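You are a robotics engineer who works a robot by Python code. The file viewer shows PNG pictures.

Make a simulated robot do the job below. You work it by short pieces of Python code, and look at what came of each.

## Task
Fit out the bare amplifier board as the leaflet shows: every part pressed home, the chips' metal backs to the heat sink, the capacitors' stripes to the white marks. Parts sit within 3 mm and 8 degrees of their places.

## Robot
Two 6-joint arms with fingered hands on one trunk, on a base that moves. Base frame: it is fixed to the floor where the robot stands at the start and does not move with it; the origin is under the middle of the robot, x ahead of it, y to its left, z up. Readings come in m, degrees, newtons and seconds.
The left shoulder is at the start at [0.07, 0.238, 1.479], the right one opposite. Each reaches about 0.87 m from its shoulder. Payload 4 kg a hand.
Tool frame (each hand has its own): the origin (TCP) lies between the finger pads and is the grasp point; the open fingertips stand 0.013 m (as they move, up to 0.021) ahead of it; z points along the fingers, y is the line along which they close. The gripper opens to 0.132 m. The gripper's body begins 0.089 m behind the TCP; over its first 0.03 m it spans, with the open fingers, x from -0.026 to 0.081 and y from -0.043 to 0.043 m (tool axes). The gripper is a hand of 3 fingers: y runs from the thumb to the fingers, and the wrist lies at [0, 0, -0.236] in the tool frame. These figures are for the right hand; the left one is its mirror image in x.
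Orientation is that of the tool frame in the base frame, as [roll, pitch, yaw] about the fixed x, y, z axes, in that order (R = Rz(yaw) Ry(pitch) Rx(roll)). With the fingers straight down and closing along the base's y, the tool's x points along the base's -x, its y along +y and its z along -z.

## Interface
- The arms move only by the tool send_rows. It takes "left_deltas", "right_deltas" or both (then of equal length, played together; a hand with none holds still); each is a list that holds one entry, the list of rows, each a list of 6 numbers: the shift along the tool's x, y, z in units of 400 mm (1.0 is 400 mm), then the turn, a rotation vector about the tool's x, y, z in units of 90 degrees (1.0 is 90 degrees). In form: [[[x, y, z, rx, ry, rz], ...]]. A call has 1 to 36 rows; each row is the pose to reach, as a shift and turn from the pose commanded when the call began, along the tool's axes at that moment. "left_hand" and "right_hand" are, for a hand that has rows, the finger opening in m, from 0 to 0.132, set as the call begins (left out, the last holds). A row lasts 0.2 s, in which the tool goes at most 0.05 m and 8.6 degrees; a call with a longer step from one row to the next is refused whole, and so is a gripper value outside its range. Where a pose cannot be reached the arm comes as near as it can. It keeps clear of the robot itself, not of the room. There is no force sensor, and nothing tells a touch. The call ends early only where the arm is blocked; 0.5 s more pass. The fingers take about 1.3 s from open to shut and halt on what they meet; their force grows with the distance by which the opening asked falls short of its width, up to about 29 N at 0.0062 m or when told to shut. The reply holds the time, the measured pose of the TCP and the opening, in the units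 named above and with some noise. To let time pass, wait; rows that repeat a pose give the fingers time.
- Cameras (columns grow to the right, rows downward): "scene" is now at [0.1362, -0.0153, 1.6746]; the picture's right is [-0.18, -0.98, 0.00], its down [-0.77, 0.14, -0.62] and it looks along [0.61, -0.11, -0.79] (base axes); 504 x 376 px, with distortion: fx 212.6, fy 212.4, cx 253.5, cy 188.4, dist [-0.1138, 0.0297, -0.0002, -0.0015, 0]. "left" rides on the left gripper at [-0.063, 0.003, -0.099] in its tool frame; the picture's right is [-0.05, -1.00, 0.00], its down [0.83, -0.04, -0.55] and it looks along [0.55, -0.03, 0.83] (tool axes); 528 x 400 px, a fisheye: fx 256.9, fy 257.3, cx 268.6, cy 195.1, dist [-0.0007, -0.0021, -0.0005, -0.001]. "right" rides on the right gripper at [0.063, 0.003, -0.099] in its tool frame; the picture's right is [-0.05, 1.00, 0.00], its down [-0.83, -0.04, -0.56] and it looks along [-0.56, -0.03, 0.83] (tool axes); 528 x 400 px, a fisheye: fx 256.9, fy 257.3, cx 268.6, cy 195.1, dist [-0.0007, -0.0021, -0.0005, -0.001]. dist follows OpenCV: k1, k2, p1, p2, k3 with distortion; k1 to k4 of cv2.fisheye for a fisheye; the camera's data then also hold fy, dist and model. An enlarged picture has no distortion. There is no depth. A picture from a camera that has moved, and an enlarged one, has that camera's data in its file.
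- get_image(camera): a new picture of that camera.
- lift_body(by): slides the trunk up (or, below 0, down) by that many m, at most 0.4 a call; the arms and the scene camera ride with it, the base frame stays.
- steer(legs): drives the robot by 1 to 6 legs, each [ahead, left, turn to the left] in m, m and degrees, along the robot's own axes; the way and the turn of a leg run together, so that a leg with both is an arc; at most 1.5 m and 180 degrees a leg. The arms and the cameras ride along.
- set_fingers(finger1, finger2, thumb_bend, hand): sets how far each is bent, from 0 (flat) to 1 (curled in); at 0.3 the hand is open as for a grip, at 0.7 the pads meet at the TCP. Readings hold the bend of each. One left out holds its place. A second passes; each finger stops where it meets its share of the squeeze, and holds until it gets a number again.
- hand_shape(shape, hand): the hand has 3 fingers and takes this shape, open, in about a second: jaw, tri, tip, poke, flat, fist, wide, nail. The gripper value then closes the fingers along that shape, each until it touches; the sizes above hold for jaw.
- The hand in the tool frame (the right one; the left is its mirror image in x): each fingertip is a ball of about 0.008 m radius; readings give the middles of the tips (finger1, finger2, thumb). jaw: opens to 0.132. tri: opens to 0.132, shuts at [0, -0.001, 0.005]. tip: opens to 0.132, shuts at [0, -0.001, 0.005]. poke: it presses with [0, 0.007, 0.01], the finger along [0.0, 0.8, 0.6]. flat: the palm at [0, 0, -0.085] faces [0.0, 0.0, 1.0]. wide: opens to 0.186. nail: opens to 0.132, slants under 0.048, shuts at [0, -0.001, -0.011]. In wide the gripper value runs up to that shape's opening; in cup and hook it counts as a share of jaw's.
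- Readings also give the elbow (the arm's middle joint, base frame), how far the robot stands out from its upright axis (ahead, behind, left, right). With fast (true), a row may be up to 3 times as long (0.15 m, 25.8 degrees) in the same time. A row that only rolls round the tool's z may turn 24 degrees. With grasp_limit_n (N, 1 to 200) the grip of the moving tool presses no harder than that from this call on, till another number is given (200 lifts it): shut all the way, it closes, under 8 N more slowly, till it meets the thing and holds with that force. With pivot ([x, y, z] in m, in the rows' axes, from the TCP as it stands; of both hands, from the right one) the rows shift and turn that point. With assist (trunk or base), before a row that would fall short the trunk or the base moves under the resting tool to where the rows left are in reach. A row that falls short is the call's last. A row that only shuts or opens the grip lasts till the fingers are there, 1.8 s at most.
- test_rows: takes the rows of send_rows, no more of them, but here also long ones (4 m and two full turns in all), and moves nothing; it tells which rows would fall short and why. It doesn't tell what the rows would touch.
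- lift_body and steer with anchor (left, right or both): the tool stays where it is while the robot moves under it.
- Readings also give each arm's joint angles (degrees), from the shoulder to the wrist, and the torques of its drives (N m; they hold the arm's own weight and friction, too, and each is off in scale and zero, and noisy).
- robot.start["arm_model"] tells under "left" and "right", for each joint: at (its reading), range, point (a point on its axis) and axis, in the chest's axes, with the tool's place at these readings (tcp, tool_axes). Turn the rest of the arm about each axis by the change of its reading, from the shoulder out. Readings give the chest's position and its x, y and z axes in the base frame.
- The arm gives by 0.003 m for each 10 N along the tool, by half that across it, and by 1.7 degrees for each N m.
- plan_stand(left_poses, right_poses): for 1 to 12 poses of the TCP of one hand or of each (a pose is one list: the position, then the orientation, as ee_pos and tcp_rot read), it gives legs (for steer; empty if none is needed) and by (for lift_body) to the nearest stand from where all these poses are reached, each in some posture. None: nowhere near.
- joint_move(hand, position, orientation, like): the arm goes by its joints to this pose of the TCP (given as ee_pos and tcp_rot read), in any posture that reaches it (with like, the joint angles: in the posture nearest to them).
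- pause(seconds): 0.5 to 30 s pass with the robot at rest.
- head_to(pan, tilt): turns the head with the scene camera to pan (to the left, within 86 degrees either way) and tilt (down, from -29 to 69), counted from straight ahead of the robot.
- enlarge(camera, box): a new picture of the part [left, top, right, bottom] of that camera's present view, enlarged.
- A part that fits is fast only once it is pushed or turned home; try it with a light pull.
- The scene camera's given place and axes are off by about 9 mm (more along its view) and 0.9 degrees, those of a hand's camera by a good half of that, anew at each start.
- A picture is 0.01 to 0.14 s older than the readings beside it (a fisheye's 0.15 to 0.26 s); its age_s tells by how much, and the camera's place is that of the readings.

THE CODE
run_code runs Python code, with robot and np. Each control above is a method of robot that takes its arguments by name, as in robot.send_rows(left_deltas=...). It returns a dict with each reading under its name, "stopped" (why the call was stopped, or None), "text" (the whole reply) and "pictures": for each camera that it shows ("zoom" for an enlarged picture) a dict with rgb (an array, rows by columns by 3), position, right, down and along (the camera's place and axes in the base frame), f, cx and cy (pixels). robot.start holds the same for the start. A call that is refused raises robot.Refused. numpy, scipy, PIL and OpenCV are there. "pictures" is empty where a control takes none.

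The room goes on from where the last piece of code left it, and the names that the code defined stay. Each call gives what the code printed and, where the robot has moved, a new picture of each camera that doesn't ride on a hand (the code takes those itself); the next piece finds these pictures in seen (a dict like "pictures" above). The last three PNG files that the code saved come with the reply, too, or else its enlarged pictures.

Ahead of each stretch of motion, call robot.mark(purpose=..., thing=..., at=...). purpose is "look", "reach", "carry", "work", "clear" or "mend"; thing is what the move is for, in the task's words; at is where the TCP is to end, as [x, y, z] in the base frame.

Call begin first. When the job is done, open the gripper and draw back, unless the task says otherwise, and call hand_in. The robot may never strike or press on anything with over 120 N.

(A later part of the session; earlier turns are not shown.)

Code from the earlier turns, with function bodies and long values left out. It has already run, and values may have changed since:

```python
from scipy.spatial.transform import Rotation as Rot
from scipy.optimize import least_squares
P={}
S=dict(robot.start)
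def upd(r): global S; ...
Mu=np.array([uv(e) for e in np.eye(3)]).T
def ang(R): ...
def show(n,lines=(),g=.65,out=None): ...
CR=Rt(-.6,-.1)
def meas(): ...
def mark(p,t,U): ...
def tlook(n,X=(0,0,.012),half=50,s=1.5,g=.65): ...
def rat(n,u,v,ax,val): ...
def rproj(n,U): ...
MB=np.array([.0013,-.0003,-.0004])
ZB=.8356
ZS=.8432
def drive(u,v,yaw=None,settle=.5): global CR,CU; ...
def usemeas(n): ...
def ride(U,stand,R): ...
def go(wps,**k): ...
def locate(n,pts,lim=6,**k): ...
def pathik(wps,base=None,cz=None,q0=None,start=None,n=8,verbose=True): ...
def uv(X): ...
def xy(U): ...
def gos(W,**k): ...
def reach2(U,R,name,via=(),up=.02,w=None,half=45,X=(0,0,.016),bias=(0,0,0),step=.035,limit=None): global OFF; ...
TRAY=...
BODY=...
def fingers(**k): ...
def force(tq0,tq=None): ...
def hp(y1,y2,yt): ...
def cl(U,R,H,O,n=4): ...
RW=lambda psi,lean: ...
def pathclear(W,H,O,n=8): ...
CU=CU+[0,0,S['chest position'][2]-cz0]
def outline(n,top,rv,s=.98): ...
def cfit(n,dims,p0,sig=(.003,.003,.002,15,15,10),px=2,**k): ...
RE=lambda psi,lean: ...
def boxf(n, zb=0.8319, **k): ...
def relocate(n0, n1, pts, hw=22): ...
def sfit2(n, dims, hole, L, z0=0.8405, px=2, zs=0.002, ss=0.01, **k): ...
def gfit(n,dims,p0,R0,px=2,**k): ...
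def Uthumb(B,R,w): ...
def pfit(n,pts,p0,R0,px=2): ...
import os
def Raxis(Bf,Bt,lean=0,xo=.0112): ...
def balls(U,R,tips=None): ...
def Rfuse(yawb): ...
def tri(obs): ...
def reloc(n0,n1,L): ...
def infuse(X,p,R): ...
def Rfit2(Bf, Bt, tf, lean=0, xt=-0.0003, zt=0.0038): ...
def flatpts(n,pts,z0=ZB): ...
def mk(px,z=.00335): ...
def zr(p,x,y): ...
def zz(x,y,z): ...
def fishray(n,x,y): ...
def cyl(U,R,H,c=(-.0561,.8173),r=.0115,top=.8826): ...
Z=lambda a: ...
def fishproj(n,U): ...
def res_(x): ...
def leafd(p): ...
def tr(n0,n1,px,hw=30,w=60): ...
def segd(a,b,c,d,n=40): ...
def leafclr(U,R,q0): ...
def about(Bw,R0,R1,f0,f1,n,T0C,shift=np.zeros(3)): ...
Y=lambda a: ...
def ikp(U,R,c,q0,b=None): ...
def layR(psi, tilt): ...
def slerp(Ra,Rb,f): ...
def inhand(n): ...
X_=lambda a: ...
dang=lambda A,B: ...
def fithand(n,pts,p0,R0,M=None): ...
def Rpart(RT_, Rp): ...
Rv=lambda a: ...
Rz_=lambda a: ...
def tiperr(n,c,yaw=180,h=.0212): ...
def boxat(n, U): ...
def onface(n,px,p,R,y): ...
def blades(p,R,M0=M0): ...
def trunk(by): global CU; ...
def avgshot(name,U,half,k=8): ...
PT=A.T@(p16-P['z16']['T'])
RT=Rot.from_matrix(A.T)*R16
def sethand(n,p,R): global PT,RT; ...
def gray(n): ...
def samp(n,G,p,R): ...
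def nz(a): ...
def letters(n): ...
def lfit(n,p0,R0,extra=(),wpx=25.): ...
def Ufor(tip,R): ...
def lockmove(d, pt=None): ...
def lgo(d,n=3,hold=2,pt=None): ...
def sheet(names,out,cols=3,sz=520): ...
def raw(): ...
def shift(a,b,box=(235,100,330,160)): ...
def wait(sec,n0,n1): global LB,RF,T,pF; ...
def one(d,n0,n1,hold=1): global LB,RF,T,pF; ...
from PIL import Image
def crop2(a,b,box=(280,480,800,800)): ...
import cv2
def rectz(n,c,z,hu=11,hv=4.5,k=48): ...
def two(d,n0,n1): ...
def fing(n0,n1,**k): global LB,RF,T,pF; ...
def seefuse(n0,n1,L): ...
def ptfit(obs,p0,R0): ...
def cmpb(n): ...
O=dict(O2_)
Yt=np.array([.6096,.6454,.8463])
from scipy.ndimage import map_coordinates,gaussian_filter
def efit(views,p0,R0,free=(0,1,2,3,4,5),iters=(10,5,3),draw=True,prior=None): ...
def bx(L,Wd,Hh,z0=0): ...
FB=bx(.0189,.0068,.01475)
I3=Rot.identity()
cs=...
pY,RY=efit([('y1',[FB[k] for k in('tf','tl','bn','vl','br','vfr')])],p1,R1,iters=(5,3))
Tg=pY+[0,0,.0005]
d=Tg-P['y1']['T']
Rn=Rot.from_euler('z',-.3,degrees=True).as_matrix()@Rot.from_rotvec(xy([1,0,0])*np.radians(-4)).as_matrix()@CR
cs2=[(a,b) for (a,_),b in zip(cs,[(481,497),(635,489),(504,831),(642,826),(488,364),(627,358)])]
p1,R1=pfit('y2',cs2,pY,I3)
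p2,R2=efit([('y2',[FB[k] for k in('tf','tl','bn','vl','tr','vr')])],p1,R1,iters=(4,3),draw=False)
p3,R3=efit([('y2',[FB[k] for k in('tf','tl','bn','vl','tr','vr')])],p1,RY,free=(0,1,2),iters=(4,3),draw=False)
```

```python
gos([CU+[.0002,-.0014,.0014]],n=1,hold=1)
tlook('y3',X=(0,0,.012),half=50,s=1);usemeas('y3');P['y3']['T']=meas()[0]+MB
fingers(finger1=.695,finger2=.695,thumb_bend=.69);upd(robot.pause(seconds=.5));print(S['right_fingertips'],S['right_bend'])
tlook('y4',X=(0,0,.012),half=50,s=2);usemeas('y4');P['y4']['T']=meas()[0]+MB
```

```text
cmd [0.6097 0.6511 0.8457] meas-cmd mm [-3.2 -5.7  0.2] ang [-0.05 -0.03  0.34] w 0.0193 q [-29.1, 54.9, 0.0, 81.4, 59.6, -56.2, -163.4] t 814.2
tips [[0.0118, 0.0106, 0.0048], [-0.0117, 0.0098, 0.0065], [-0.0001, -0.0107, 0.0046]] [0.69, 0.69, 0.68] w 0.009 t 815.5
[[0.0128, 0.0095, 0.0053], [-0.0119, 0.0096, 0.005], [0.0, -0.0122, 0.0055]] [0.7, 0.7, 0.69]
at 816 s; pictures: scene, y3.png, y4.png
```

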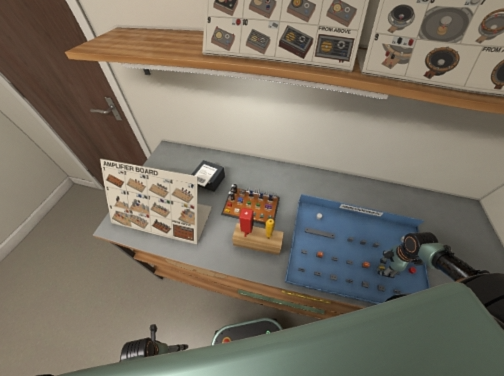

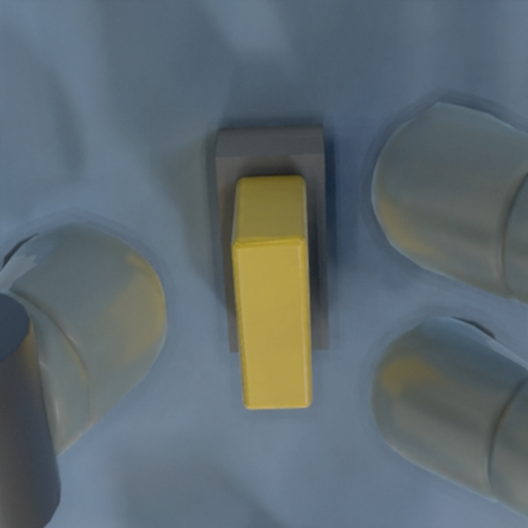

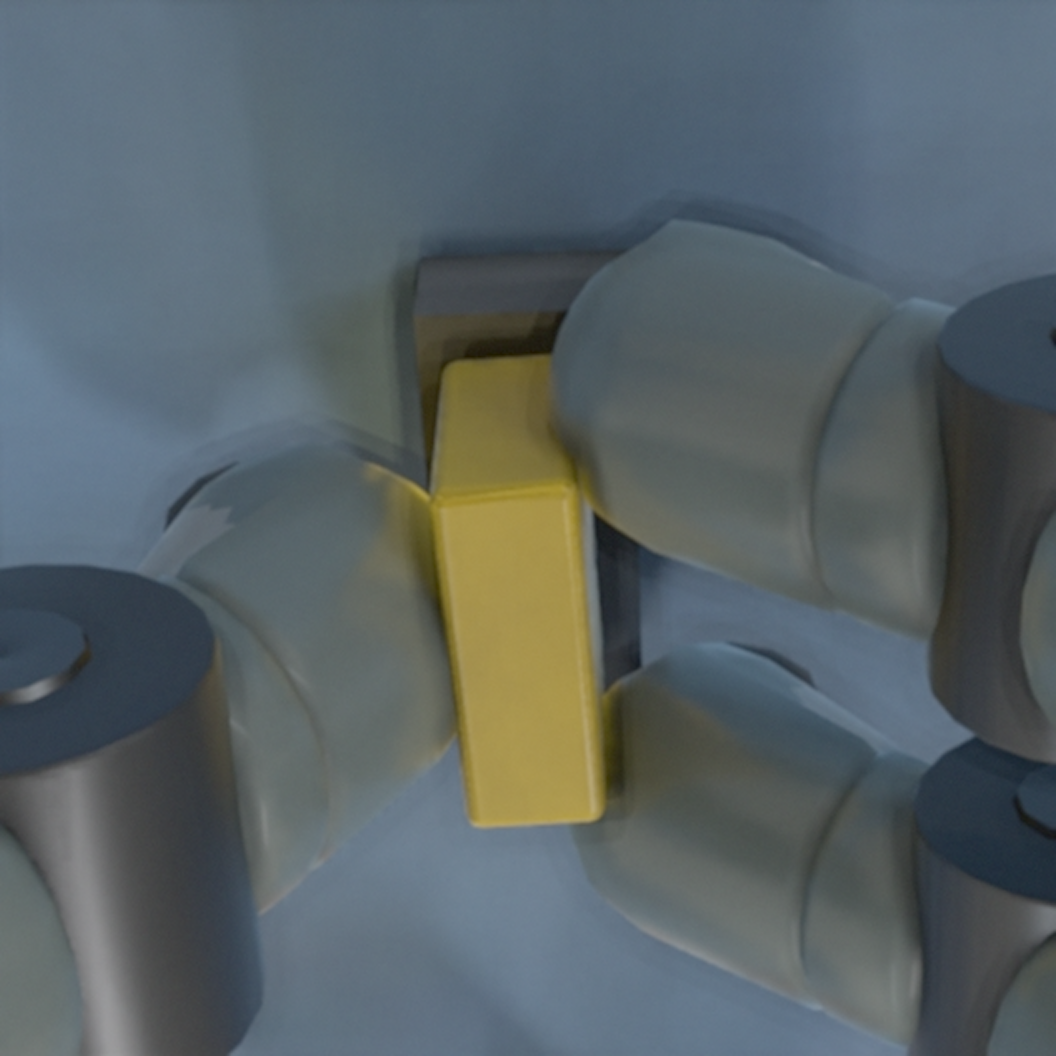

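```python
MA1=np.array([-.0578,.7490,ZS]);mark('carry','yellow fuse',MA1+[0,0,.015])
gos([CU+[0,0,.010],CU+[0,.002,.028]],n=5,hold=1,blend=.003)
print(S['right_fingertips'],S['right_bend'])
tlook('y5',X=(0,0,.012),half=40,s=2);usemeas('y5');P['y5']['T']=meas()[0]+MB
```

```text
cmd [0.6097 0.6531 0.8737] meas-cmd mm [-0.4 -4.8  0. ] ang [-0.08 -0.    0.32] w 0.0084 q [-34.8, 62.5, 0.0, 86.7, 64.8, -53.6, -158.6] t 817.2
[[0.0128, 0.0095, 0.0053], [-0.0119, 0.0096, 0.005], [0.0, -0.0122, 0.0055]] [0.7, 0.7, 0.7]
at 817 s; pictures: scene, y5.png
```

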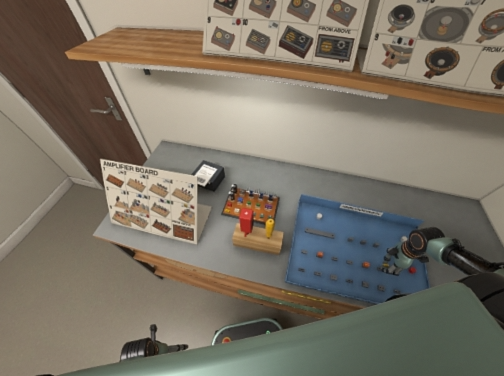

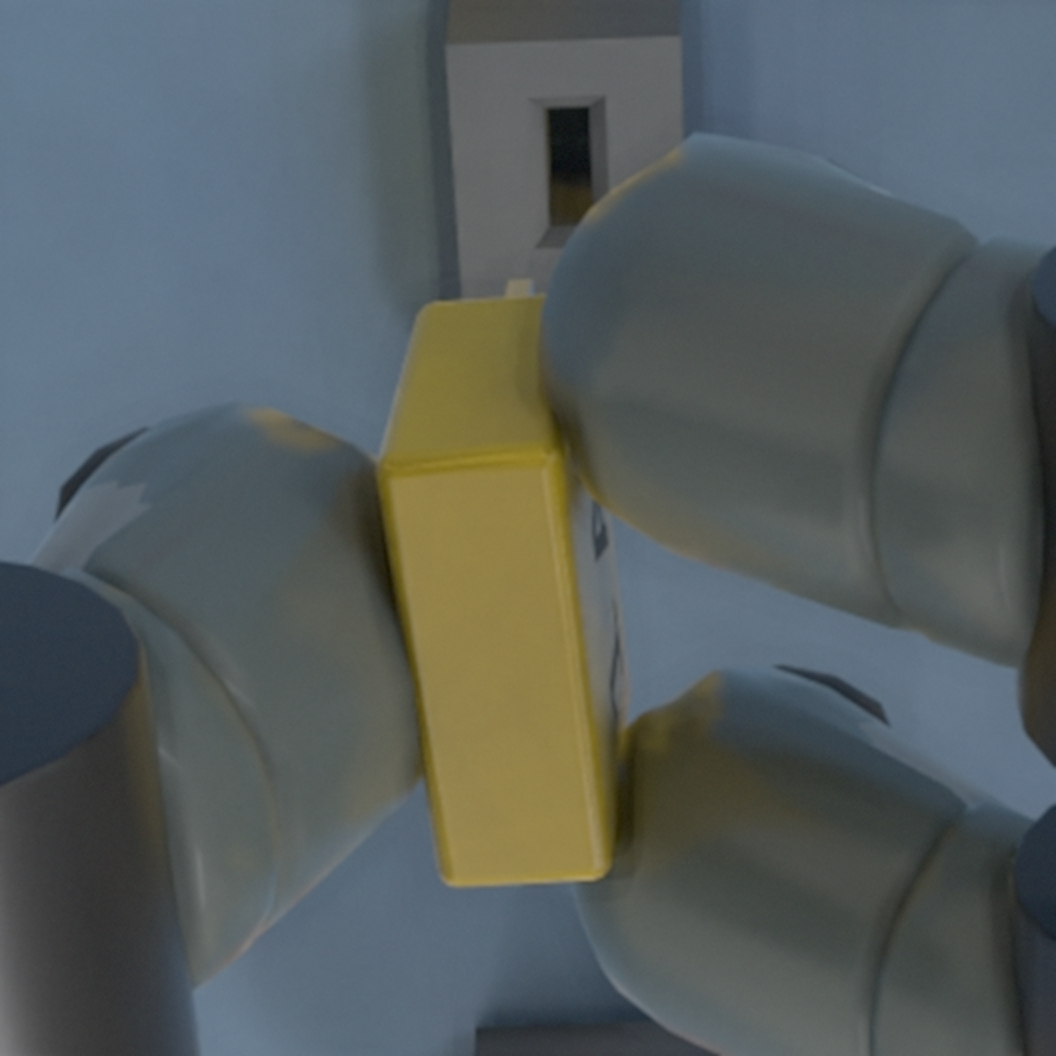

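```python
cs5=[((.00945,.0034,0),(377,466)),((.00945,-.0034,0),(563,452)),((-.00945,.0034,0),(442,888)),((-.00945,-.0034,0),(612,880)),((.00945,.0034,-.01475),(424,302)),((.00755,0,-.0214),(519,281))]
p1,R1=pfit('y5',cs5,P['y5']['T']+[0,0,.001],I3);print((p1-P['y5']['T'])*1000,np.degrees(R1.as_rotvec()))
cs3=[(a,b) for (a,_),b in zip(cs,[(232,245),(308,241),(243,410),(312,408),(236,178),(305,175)])]
p3,R3=pfit('y3',cs3,pY,I3);print((p3-P['y3']['T'])*1000)
cs4=[(a,b) for (a,_),b in zip(cs[:5],[(430,496),(580,485),(470,829),(605,823),(444,361)])]
p4,R4=pfit('y4',cs4,pY,I3);print((p4-P['y4']['T'])*1000,np.degrees(R4.as_rotvec()))
```

```text
y5 rms px 2.0 top [0.6108 0.649  0.8733]
 width [ 1.    0.05 -0.01] thick [-0.05  1.   -0.06] up [0.01 0.06 1.  ]
[ 0.2377  0.9896 -0.0039] [-3.4793  0.5763  2.8791]
y3 rms px 1.0 top [0.6079 0.6441 0.8461]
 width [ 1.   -0.02  0.02] thick [0.02 1.   0.01] up [-0.02 -0.01  1.  ]
[ 0.1413 -1.0743  0.6467]
y4 rms px 0.9 top [0.6082 0.6455 0.8473]
 width [1.   0.02 0.01] thick [-0.02  1.    0.  ] up [-0.01 -0.    1.  ]
[0.528  0.1776 1.7231] [ 0.0899 -0.8433  1.2159]
at 817 s; pictures: none, as the robot has not moved
```

```python
sethand('y5',p1+np.array([.0003,0,.0006]),R1)
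Rg=Mu.T@(RT.inv()).as_matrix()@np.eye(3);print(ang(Rg))
Rg=Rg@np.linalg.inv(P['y5']['CR'])@CR if False else Rg
ST=(.04,.172,30);aft=np.array([-.035,.772,.915])
Ur,Rr=ride(aft,ST,Rg);print(Ur,ang(Rr))
W=[(np.array([.56,.70,.895]),slerp(CR,Rr,.3)),(np.array([.36,.79,.93]),Rr),(Ur,Rr)]
Hh=np.vstack([hp(.0095,.0095,-.012),BODY,[[0,0,.018,.005]]])
print(pathclear(W,Hh,{**O,**{k:v for k,v in TRAY.items() if k not in('f1','hf1')}}));pathik(W,n=4);print(go(W,test=True,step=.04,blend=.04)[:100])
print(cl(aft,Rg,Hh,O,5))
```

```text
[-2.9452  3.4846 -0.2499]
[0.1835 0.7795 0.915 ] [-7.8437  3.473  -0.3989]
[(28.6, 'floor:28.6#85'), (28.6, 'oB:28.6#42'), (28.8, 'oB:28.8#42')]
 at [0.56  0.7   0.895] q [ -20.   55.    0.   86.   55.  -68. -155.] err 0.0 clr 0.371 elbow [0.644 0.42  1.262]
 at [0.36 0.79 0.93] q [  13.   23.    0.   82.   20.  -92. -150.] err 0.0 clr 0.222 elbow [0.465 0.478 1.165]
 at [0.183 0.78  0.915] q [  24.   -1.    0.   68.   -3.  -90. -147.] err 0.0 clr 0.108 elbow [0.318 0.48  1.167]
 min [ -29.   -1.    0.   68.   -3.  -93. -158.] max [  24.   60.    0.   88.   62.  -59. -147.] maxstep 9.0 err 0.0 clr 0.108
every row is in reach
right fingertips at the last pose, as now bent (base frame): [[0.786, 0.01, 0.
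C2:30.1#0 A3:36.0#85 RL:44.0#85 O1:49.6#85 A1:53.6#85
at 817 s; pictures: scene
```

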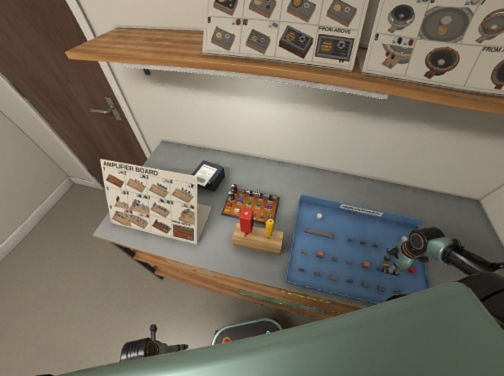

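```python
gos(W,step=.04,blend=.04,hold=0);drive(*ST)
def Tfor(tip,R,L=.0214):
    A=Mu@R;return np.array(tip)-(A@PT+(Rot.from_matrix(A)*RT).apply([0,0,-L]))
Tg=Tfor(MA1+[0,0,.010],Rg);print(Tg)
reach2(Tg,Rg,'y6',up=.015,half=60,X=(0,0,.028))
```

```text
cmd [0.1835 0.7795 0.915 ] meas-cmd mm [-1.9 -8.2  1. ] ang [-7.79  3.65 -0.06] w 0.0083 q [22.1, -1.7, 0.0, 71.8, -3.4, -90.7, -146.5] t 821.1
base [ 0.0394  0.1715 29.8   ] cmd [-0.0335  0.7718  0.915 ] meas-cmd mm [-2.6 -9.1  1.4] ang [-2.99  3.58  0.13] w 0.0083 q [22.1, -1.7, 0.0, 71.8, -3.4, -90.8, -146.6] t 823.2
[-0.0584  0.7481  0.8739]
cmd [-0.057   0.7575  0.8729] meas-cmd mm [-3.  -9.   1.6] ang [-3.05  3.64  0.24] w 0.0082 q [23.0, -4.8, 0.0, 62.7, -6.4, -82.7, -144.6] t 824.7
TCP [-0.0587  0.7482  0.8741]
at 825 s; pictures: scene, y6.png
```

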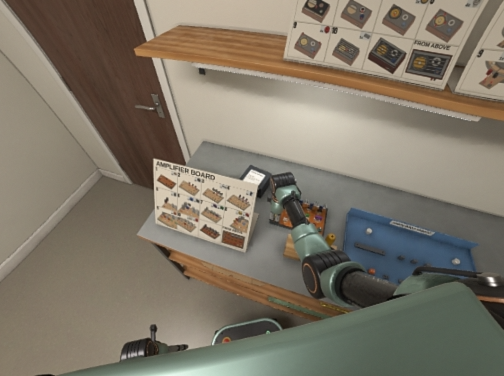

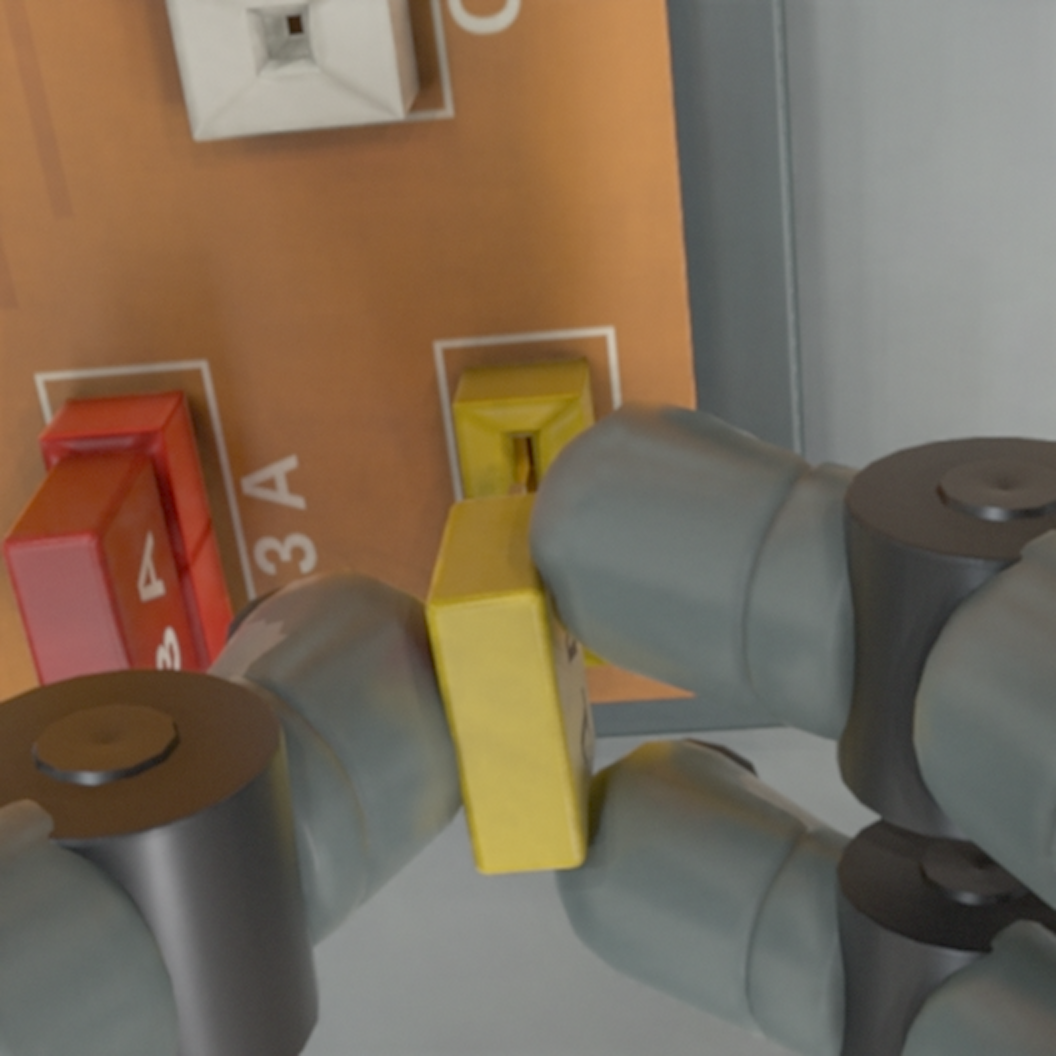

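```python
LY=[((-.0455,.7552,ZB),(436,344)),((-.0455,.7422,ZB),(611,329)),((-.0455,.7726,ZB),(205,363)),((-.0455,.7851,ZB),(38,377)),((-.0293,.752,ZB),(450,115)),((-.0275,.7682,ZS),(195,140)),((-.0275,.7539,ZS),(407,119)),((-.0472,.7535,ZS),(454,403)),((-.0472,.7443,ZS),(584,393))]
T=locate('y6',LY);P['y6']['T']=T;print((rproj('y6',np.array([a for a,b in LY])-T)-np.array([b for a,b in LY])).round(1).tolist())
p,R=inhand('y6');print(rproj('y6',p+R.apply([a for a,b in cs5])-T).round(0).tolist())
cs6=[(a,b) for (a,_),b in zip(cs5,[(425,607),(549,596),(476,875),(587,868),(456,499),(519,485)])]
p6,R6=pfit('y6',cs6,p,R);print((p6-p)*1000,np.degrees(R6.as_rotvec()),np.degrees(R.as_rotvec()))
def tipsof(p,R,M): 
    E=(p+R.apply([[.0074,0,-.0214],[-.0074,0,-.0214]])-M)*1000;print('near',E[0].round(2),'far',E[1].round(2),'mid',E.mean(0).round(2),'rot',np.degrees(R.as_rotvec()).round(1));return E.mean(0)/1000
tipsof(p,R,MA1);tipsof(p6,R6,MA1)
tlook('y6z',X=(0,0,.034),half=22,s=2,g=.6);usemeas('y6z');P['y6z']['T']=T;P['y6z']['CR']=P['y6']['CR']
Image.fromarray(rectz('y6z',MA1+[.006,0,0],ZS,hu=8,hv=6,k=60)).save('cmp.png')
```

```text
y6 TCP in board frame [-0.0573  0.7469  0.875 ] minus reading [ 1.4 -1.3  0.9] minus cmd [ -0.3 -10.6   2.1] rms 2.1
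[[0.9, 1.6], [2.7, 2.6], [0.2, 0.8], [4.3, -0.4], [0.8, -1.5], [-2.0, -3.4], [-1.1, -1.8], [-2.4, 1.3], [-2.8, 1.5]]
[[431.0, 609.0], [548.0, 601.0], [472.0, 882.0], [580.0, 877.0], [458.0, 507.0], [522.0, 490.0]]
y6 rms px 2.1 top [-0.0566  0.7477  0.8752]
 width [1.   0.02 0.  ] thick [-0.02  1.    0.01] up [-0.   -0.01  1.  ]
[ 0.1581 -0.0937 -0.4106] [ 0.3236 -0.1632  1.282 ] [ 0.1635  0.4864 -0.0921]
near [ 8.29 -1.16 10.96] far [-6.51 -1.14 11.09] mid [ 0.89 -1.15 11.02] rot [ 0.2  0.5 -0.1]
near [ 8.69 -1.02 10.64] far [-6.11 -1.35 10.59] mid [ 1.29 -1.18 10.61] rot [ 0.3 -0.2  1.3]
at 825 s; pictures: y6z.png, cmp.png
```

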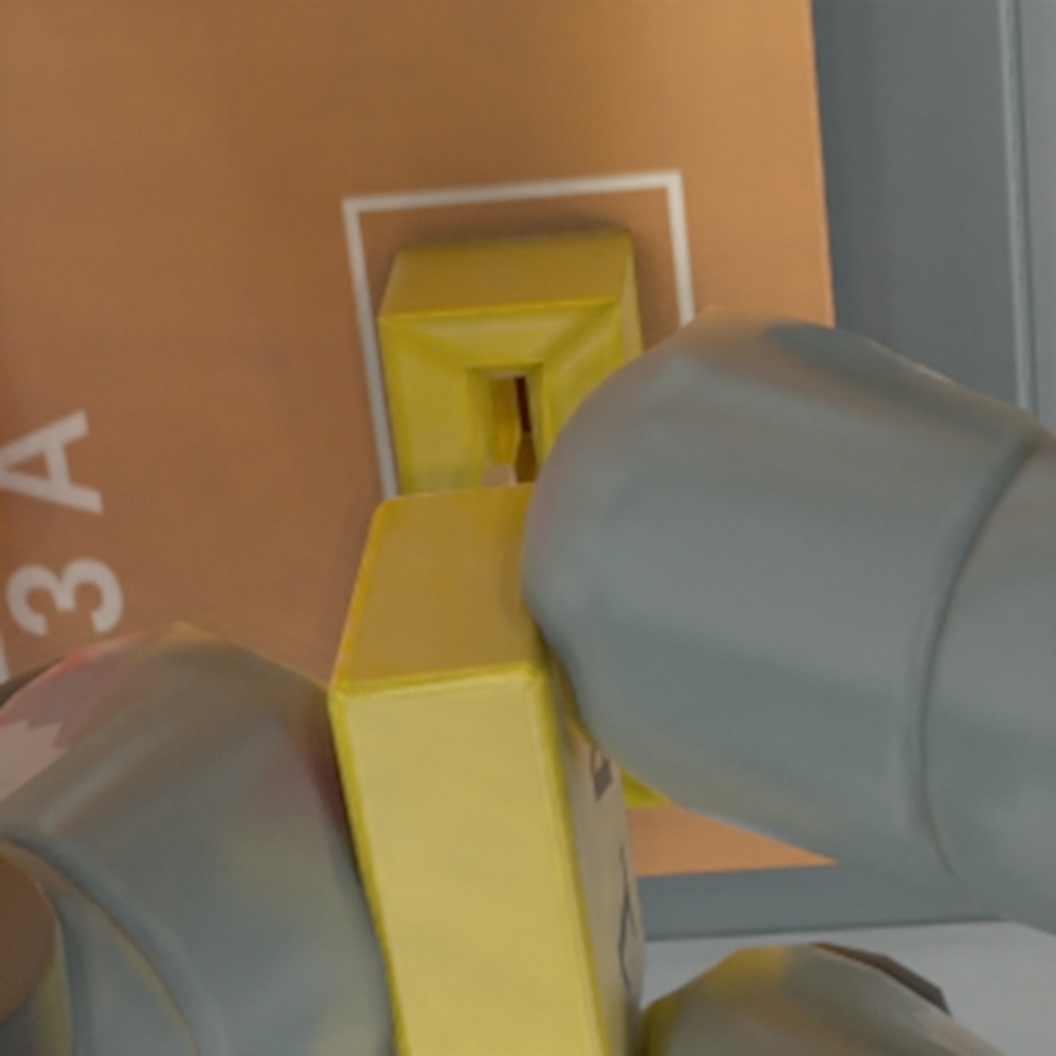

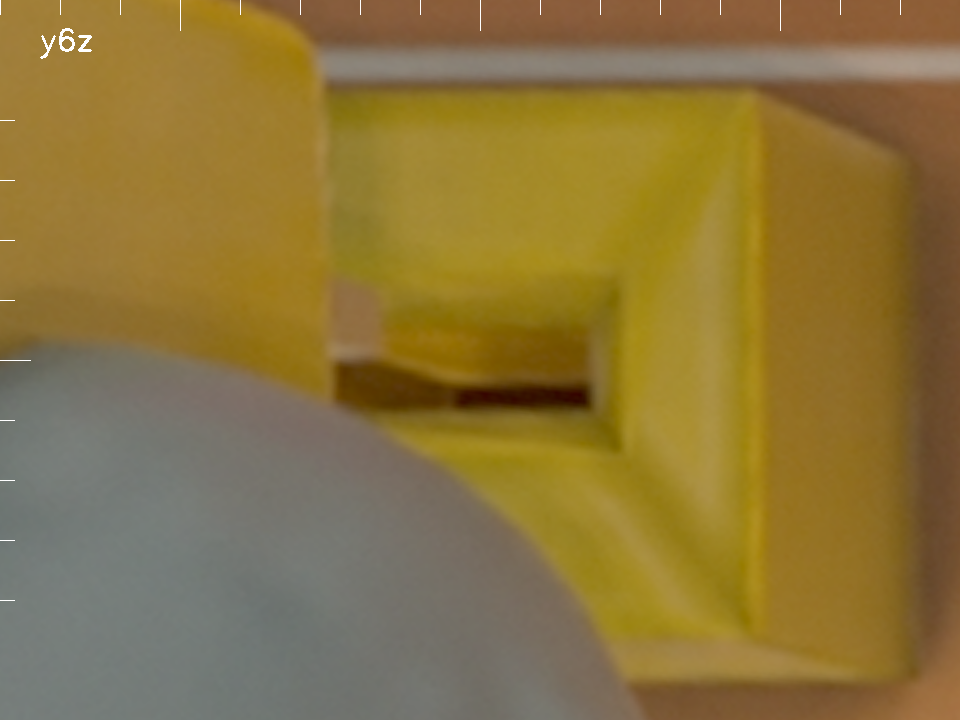

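```python
sethand('y6',(p+p6)/2+[0,0,0],Rot.from_matrix([R.as_matrix(),R6.as_matrix(),R6.as_matrix()]).mean())
gos([(CU+[-.0011,.0011,-.0088],Rz_(-.9)@CR)],n=3,hold=2)
def seey(n0,n1,L,M,zo=.027):
    tlook(n1,X=(0,0,.022),half=60,s=2);usemeas(n1);T,L1=reloc(n0,n1,L)
    m=n1+'z';tlook(m,X=(0,0,zo),half=22,s=2,g=.6);usemeas(m);P[m]['T']=T.copy();P[m]['CR']=P[n1]['CR']
    tipsof(*inhand(n1),M);Image.fromarray(rectz(m,M+[.006,0,0],ZS,hu=8,hv=6,k=60)).save('cmp.png');return T,L1
T,LY=seey('y6','y7',LY,MA1)
```

```text
cmd [-0.0581  0.7586  0.8641] meas-cmd mm [-2.  -9.6  1.5] ang [-4.07  3.47 -0.06] w 0.0082 q [23.8, -4.7, 0.0, 59.7, -6.4, -80.7, -143.3] t 825.8
7 marks [(np.int64(441), np.int64(347)), (np.int64(626), np.int64(329)), (np.int64(198), np.int64(371)), (np.int64(452), np.int64(107)), (np.int64(181), np.int64(137)), (np.int64(406), np.int64(112)), (np.int64(461), np.int64(409))]
y7 TCP in board frame [-0.0573  0.7483  0.8668] minus reading [ 1.5 -0.4  1.5] minus cmd [  0.8 -10.2   2.7] rms 1.3
near [8.64 0.22 2.65] far [-6.16  0.27  2.6 ] mid [1.24 0.25 2.62] rot [ 0.1 -0.2 -0.2]
at 826 s; pictures: scene, y7.png, y7z.png, cmp.png
```

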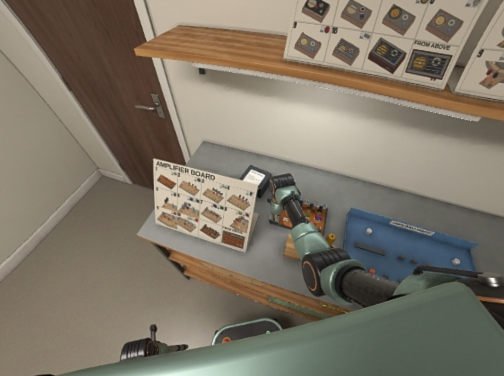

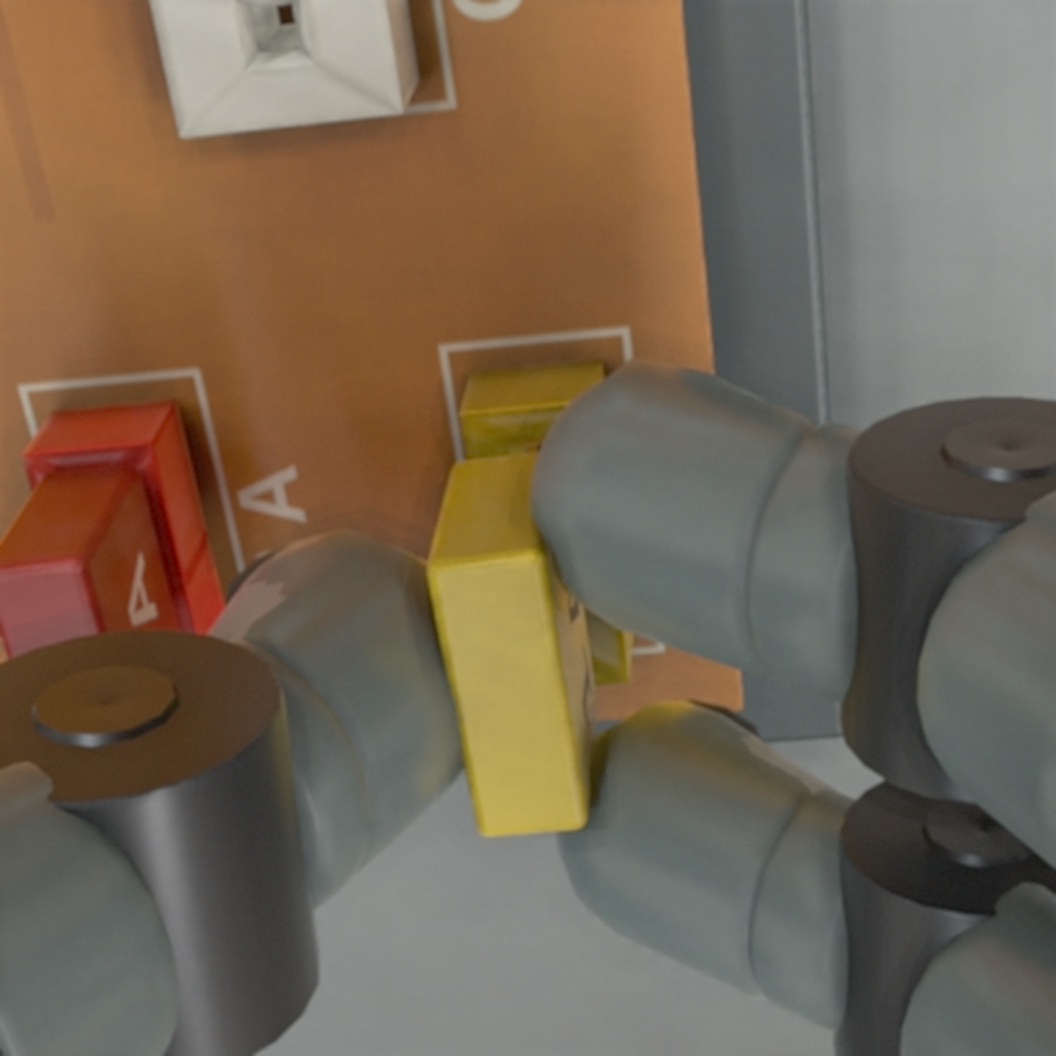

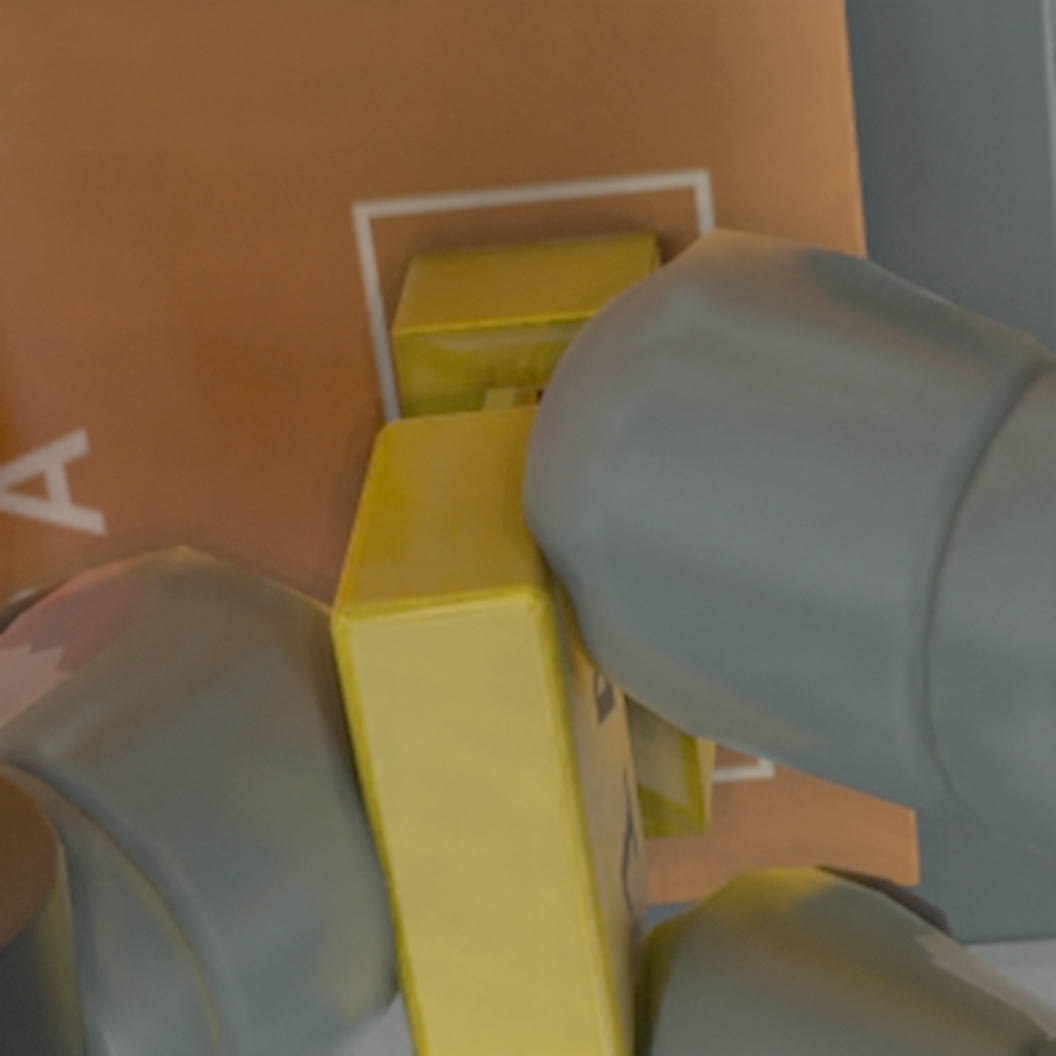

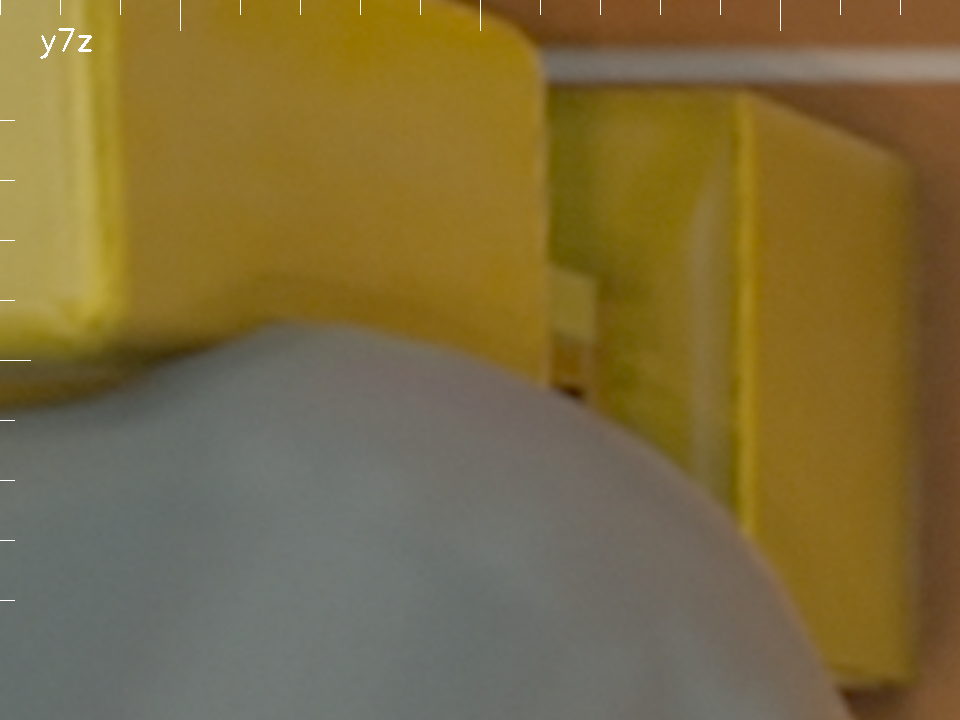

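```python
PT=PT+(Mu@P['y7']['CR']).T@np.array([.0001,.0003,0])
gos([CU+[-.0013,-.0005,-.0013]],n=1,hold=1)
T,LY=seey('y7','y8',LY,MA1);os.remove('y8.png')
```

```text
cmd [-0.0594  0.7581  0.8628] meas-cmd mm [-1.7 -9.1  1.3] ang [-4.02  3.59 -0.07] w 0.0078 q [24.0, -4.8, 0.0, 59.2, -6.5, -80.4, -143.2] t 826.3
7 marks [(np.int64(435), np.int64(351)), (np.int64(620), np.int64(333)), (np.int64(191), np.int64(376)), (np.int64(445), np.int64(110)), (np.int64(172), np.int64(141)), (np.int64(398), np.int64(116)), (np.int64(455), np.int64(413))]
y8 TCP in board frame [-0.0574  0.7479  0.8658] minus reading [ 2.5 -0.7  2.1] minus cmd [  2.  -10.1   3. ] rms 1.7
near [8.67 0.17 1.67] far [-6.13  0.21  1.62] mid [1.27 0.19 1.64] rot [ 0.2 -0.2 -0.2]
at 826 s; pictures: scene, y8z.png, cmp.png
```

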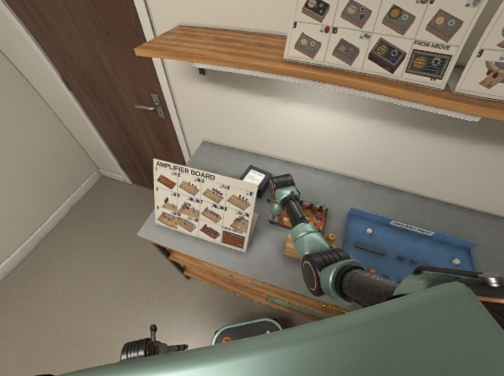

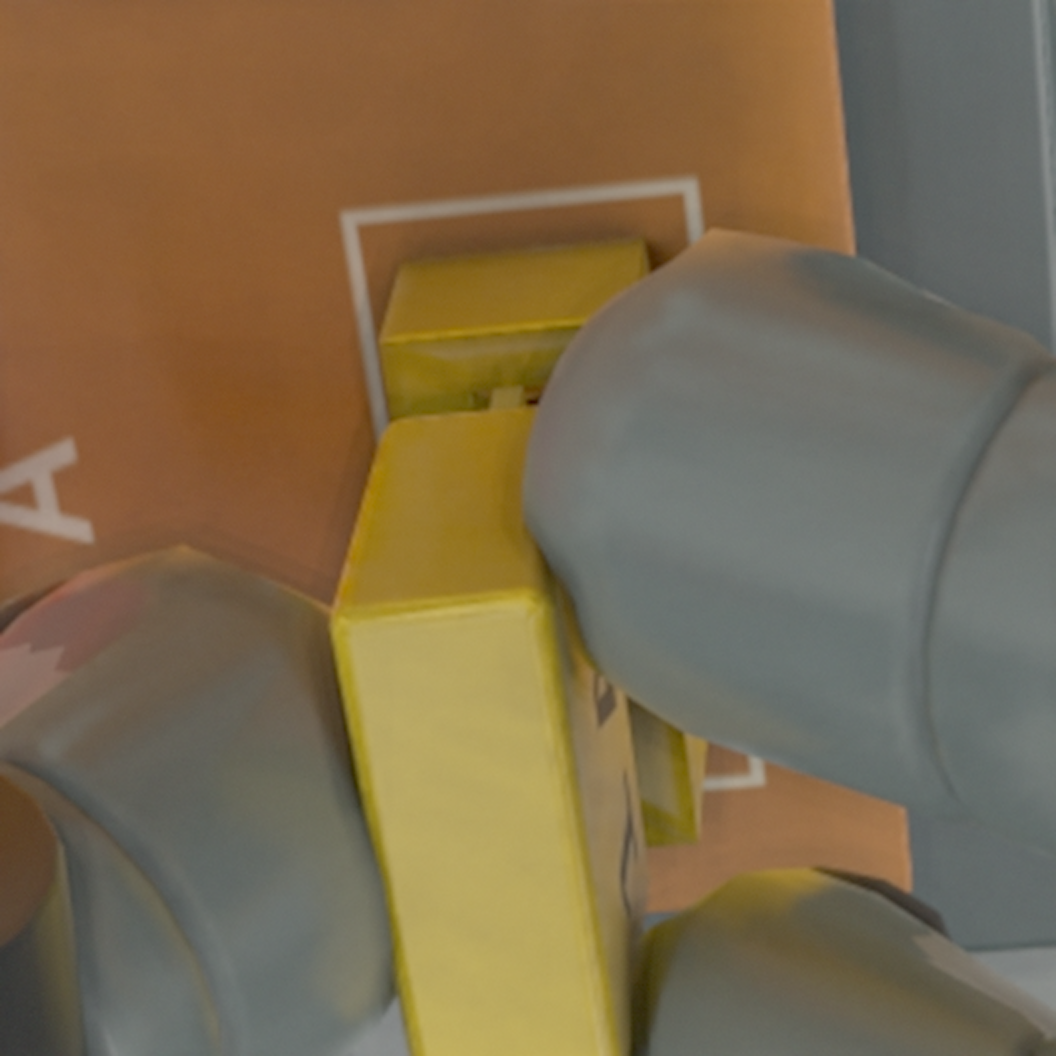

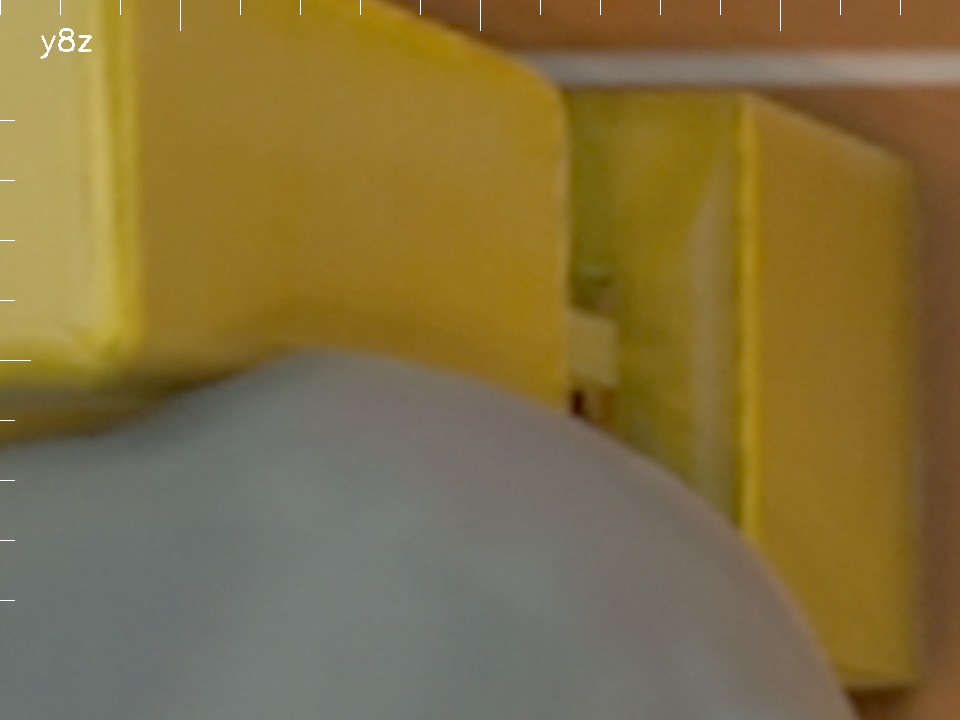

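```python
for n in('y6','y7','y8'): print(n,P[n]['S']['right_joint torques'],P[n]['S']['right_joint angles'],P[n]['S']['right_fingertips'])
ims=[Image.open(n+'z.png').crop((330,330,630,630)).resize((600,600),Image.BICUBIC) for n in('y7','y8')]
Image.fromarray(np.hstack([np.asarray(i) for i in ims])).save('cmp.png')
```

```text
y6 [9.28, -0.64, 0.27, 5.78, 0.02, -0.01, 0.03] [23.0, -4.8, 0.0, 62.7, -6.4, -82.7, -144.6] [[0.0128, 0.0095, 0.0053], [-0.0119, 0.0096, 0.005], [0.0, -0.0122, 0.0055]]
y7 [9.4, -1.1, 0.24, 5.82, -0.01, 0.02, 0.03] [23.8, -4.7, 0.0, 59.7, -6.4, -80.7, -143.3] [[0.0114, 0.0084, 0.0049], [-0.0119, 0.0096, 0.005], [0.0, -0.0122, 0.0055]]
y8 [9.67, -2.03, 0.26, 5.18, 0.09, 0.12, 0.06] [24.0, -4.8, 0.0, 59.2, -6.5, -80.4, -143.2] [[0.0114, 0.0084, 0.0049], [-0.0119, 0.0096, 0.005], [0.0, -0.0122, 0.0055]]
at 826 s; pictures: cmp.png
```

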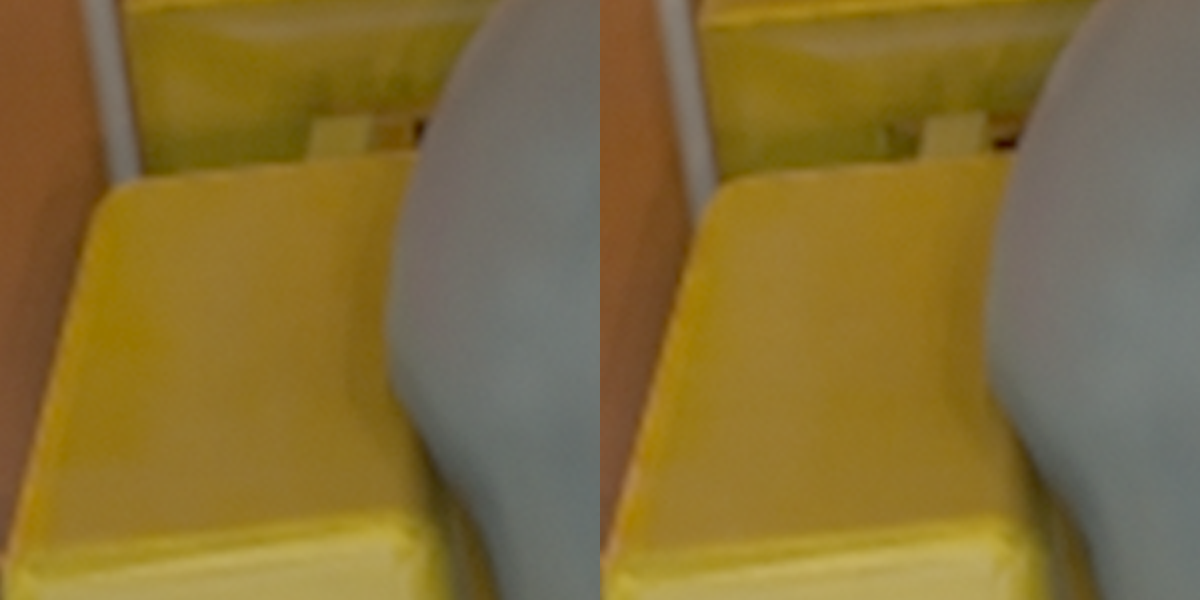

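```python
tqY=np.mean([P[n]['S']['right_joint torques'] for n in('y6','y7')],0)
gos([CU+[-.0009,0,0]],n=1,hold=1)
T,LY=seey('y8','y9',LY,MA1);os.remove('y9.png');print(S['right_joint torques'],force(tqY))
```

```text
cmd [-0.0603  0.7581  0.8628] meas-cmd mm [-1.3 -8.6  1.5] ang [-4.11  3.53 -0.09] w 0.0079 q [24.5, -4.9, 0.0, 58.5, -6.6, -80.2, -143.1] t 827.4
7 marks [(np.int64(431), np.int64(318)), (np.int64(618), np.int64(300)), (np.int64(184), np.int64(345)), (np.int64(441), np.int64(72)), (np.int64(163), np.int64(103)), (np.int64(393), np.int64(77)), (np.int64(451), np.int64(380))]
y9 TCP in board frame [-0.0598  0.7481  0.8655] minus reading [ 0.5 -1.1  1.6] minus cmd [  0.5 -10.    2.7] rms 1.8
near [6.25 0.3  1.41] far [-8.55  0.37  1.34] mid [-1.15  0.34  1.37] rot [ 0.1 -0.2 -0.2]
[10.24, -2.16, 0.26, 5.47, 0.18, 0.41, 0.05] [-2.8  1.2 -1.7]
at 827 s; pictures: scene, y9z.png, cmp.png
```

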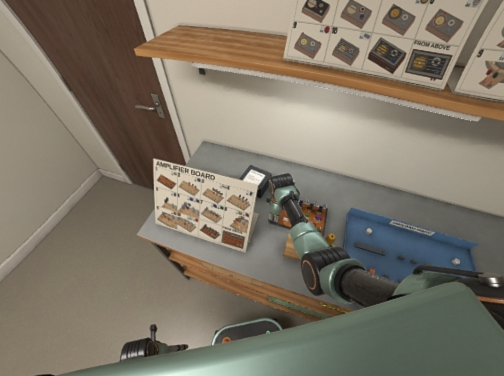

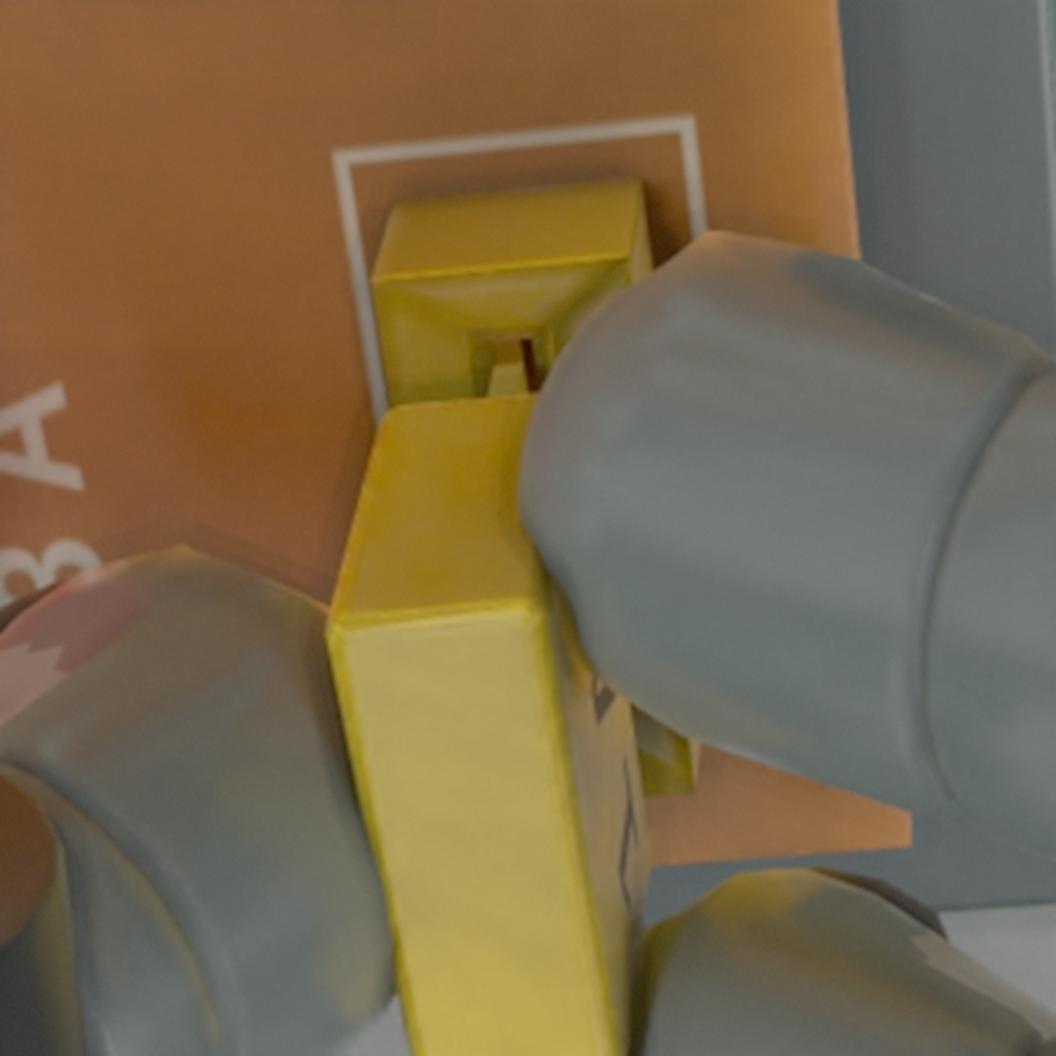

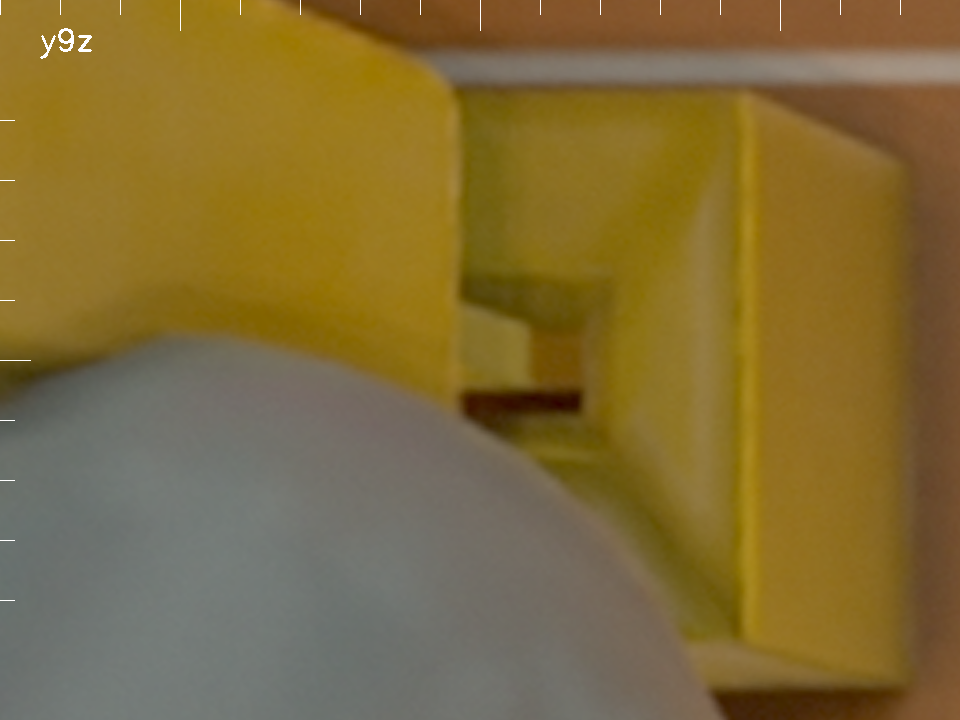

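```python
show('y9',g=.65)
p,R=inhand('y9');print(rproj('y9',p+R.apply([a for a,b in cs5])-T).round(0).tolist())
```

```text
[[425.0, 568.0], [542.0, 558.0], [472.0, 841.0], [580.0, 834.0], [452.0, 463.0], [517.0, 445.0]]
at 827 s; pictures: y9.png
```

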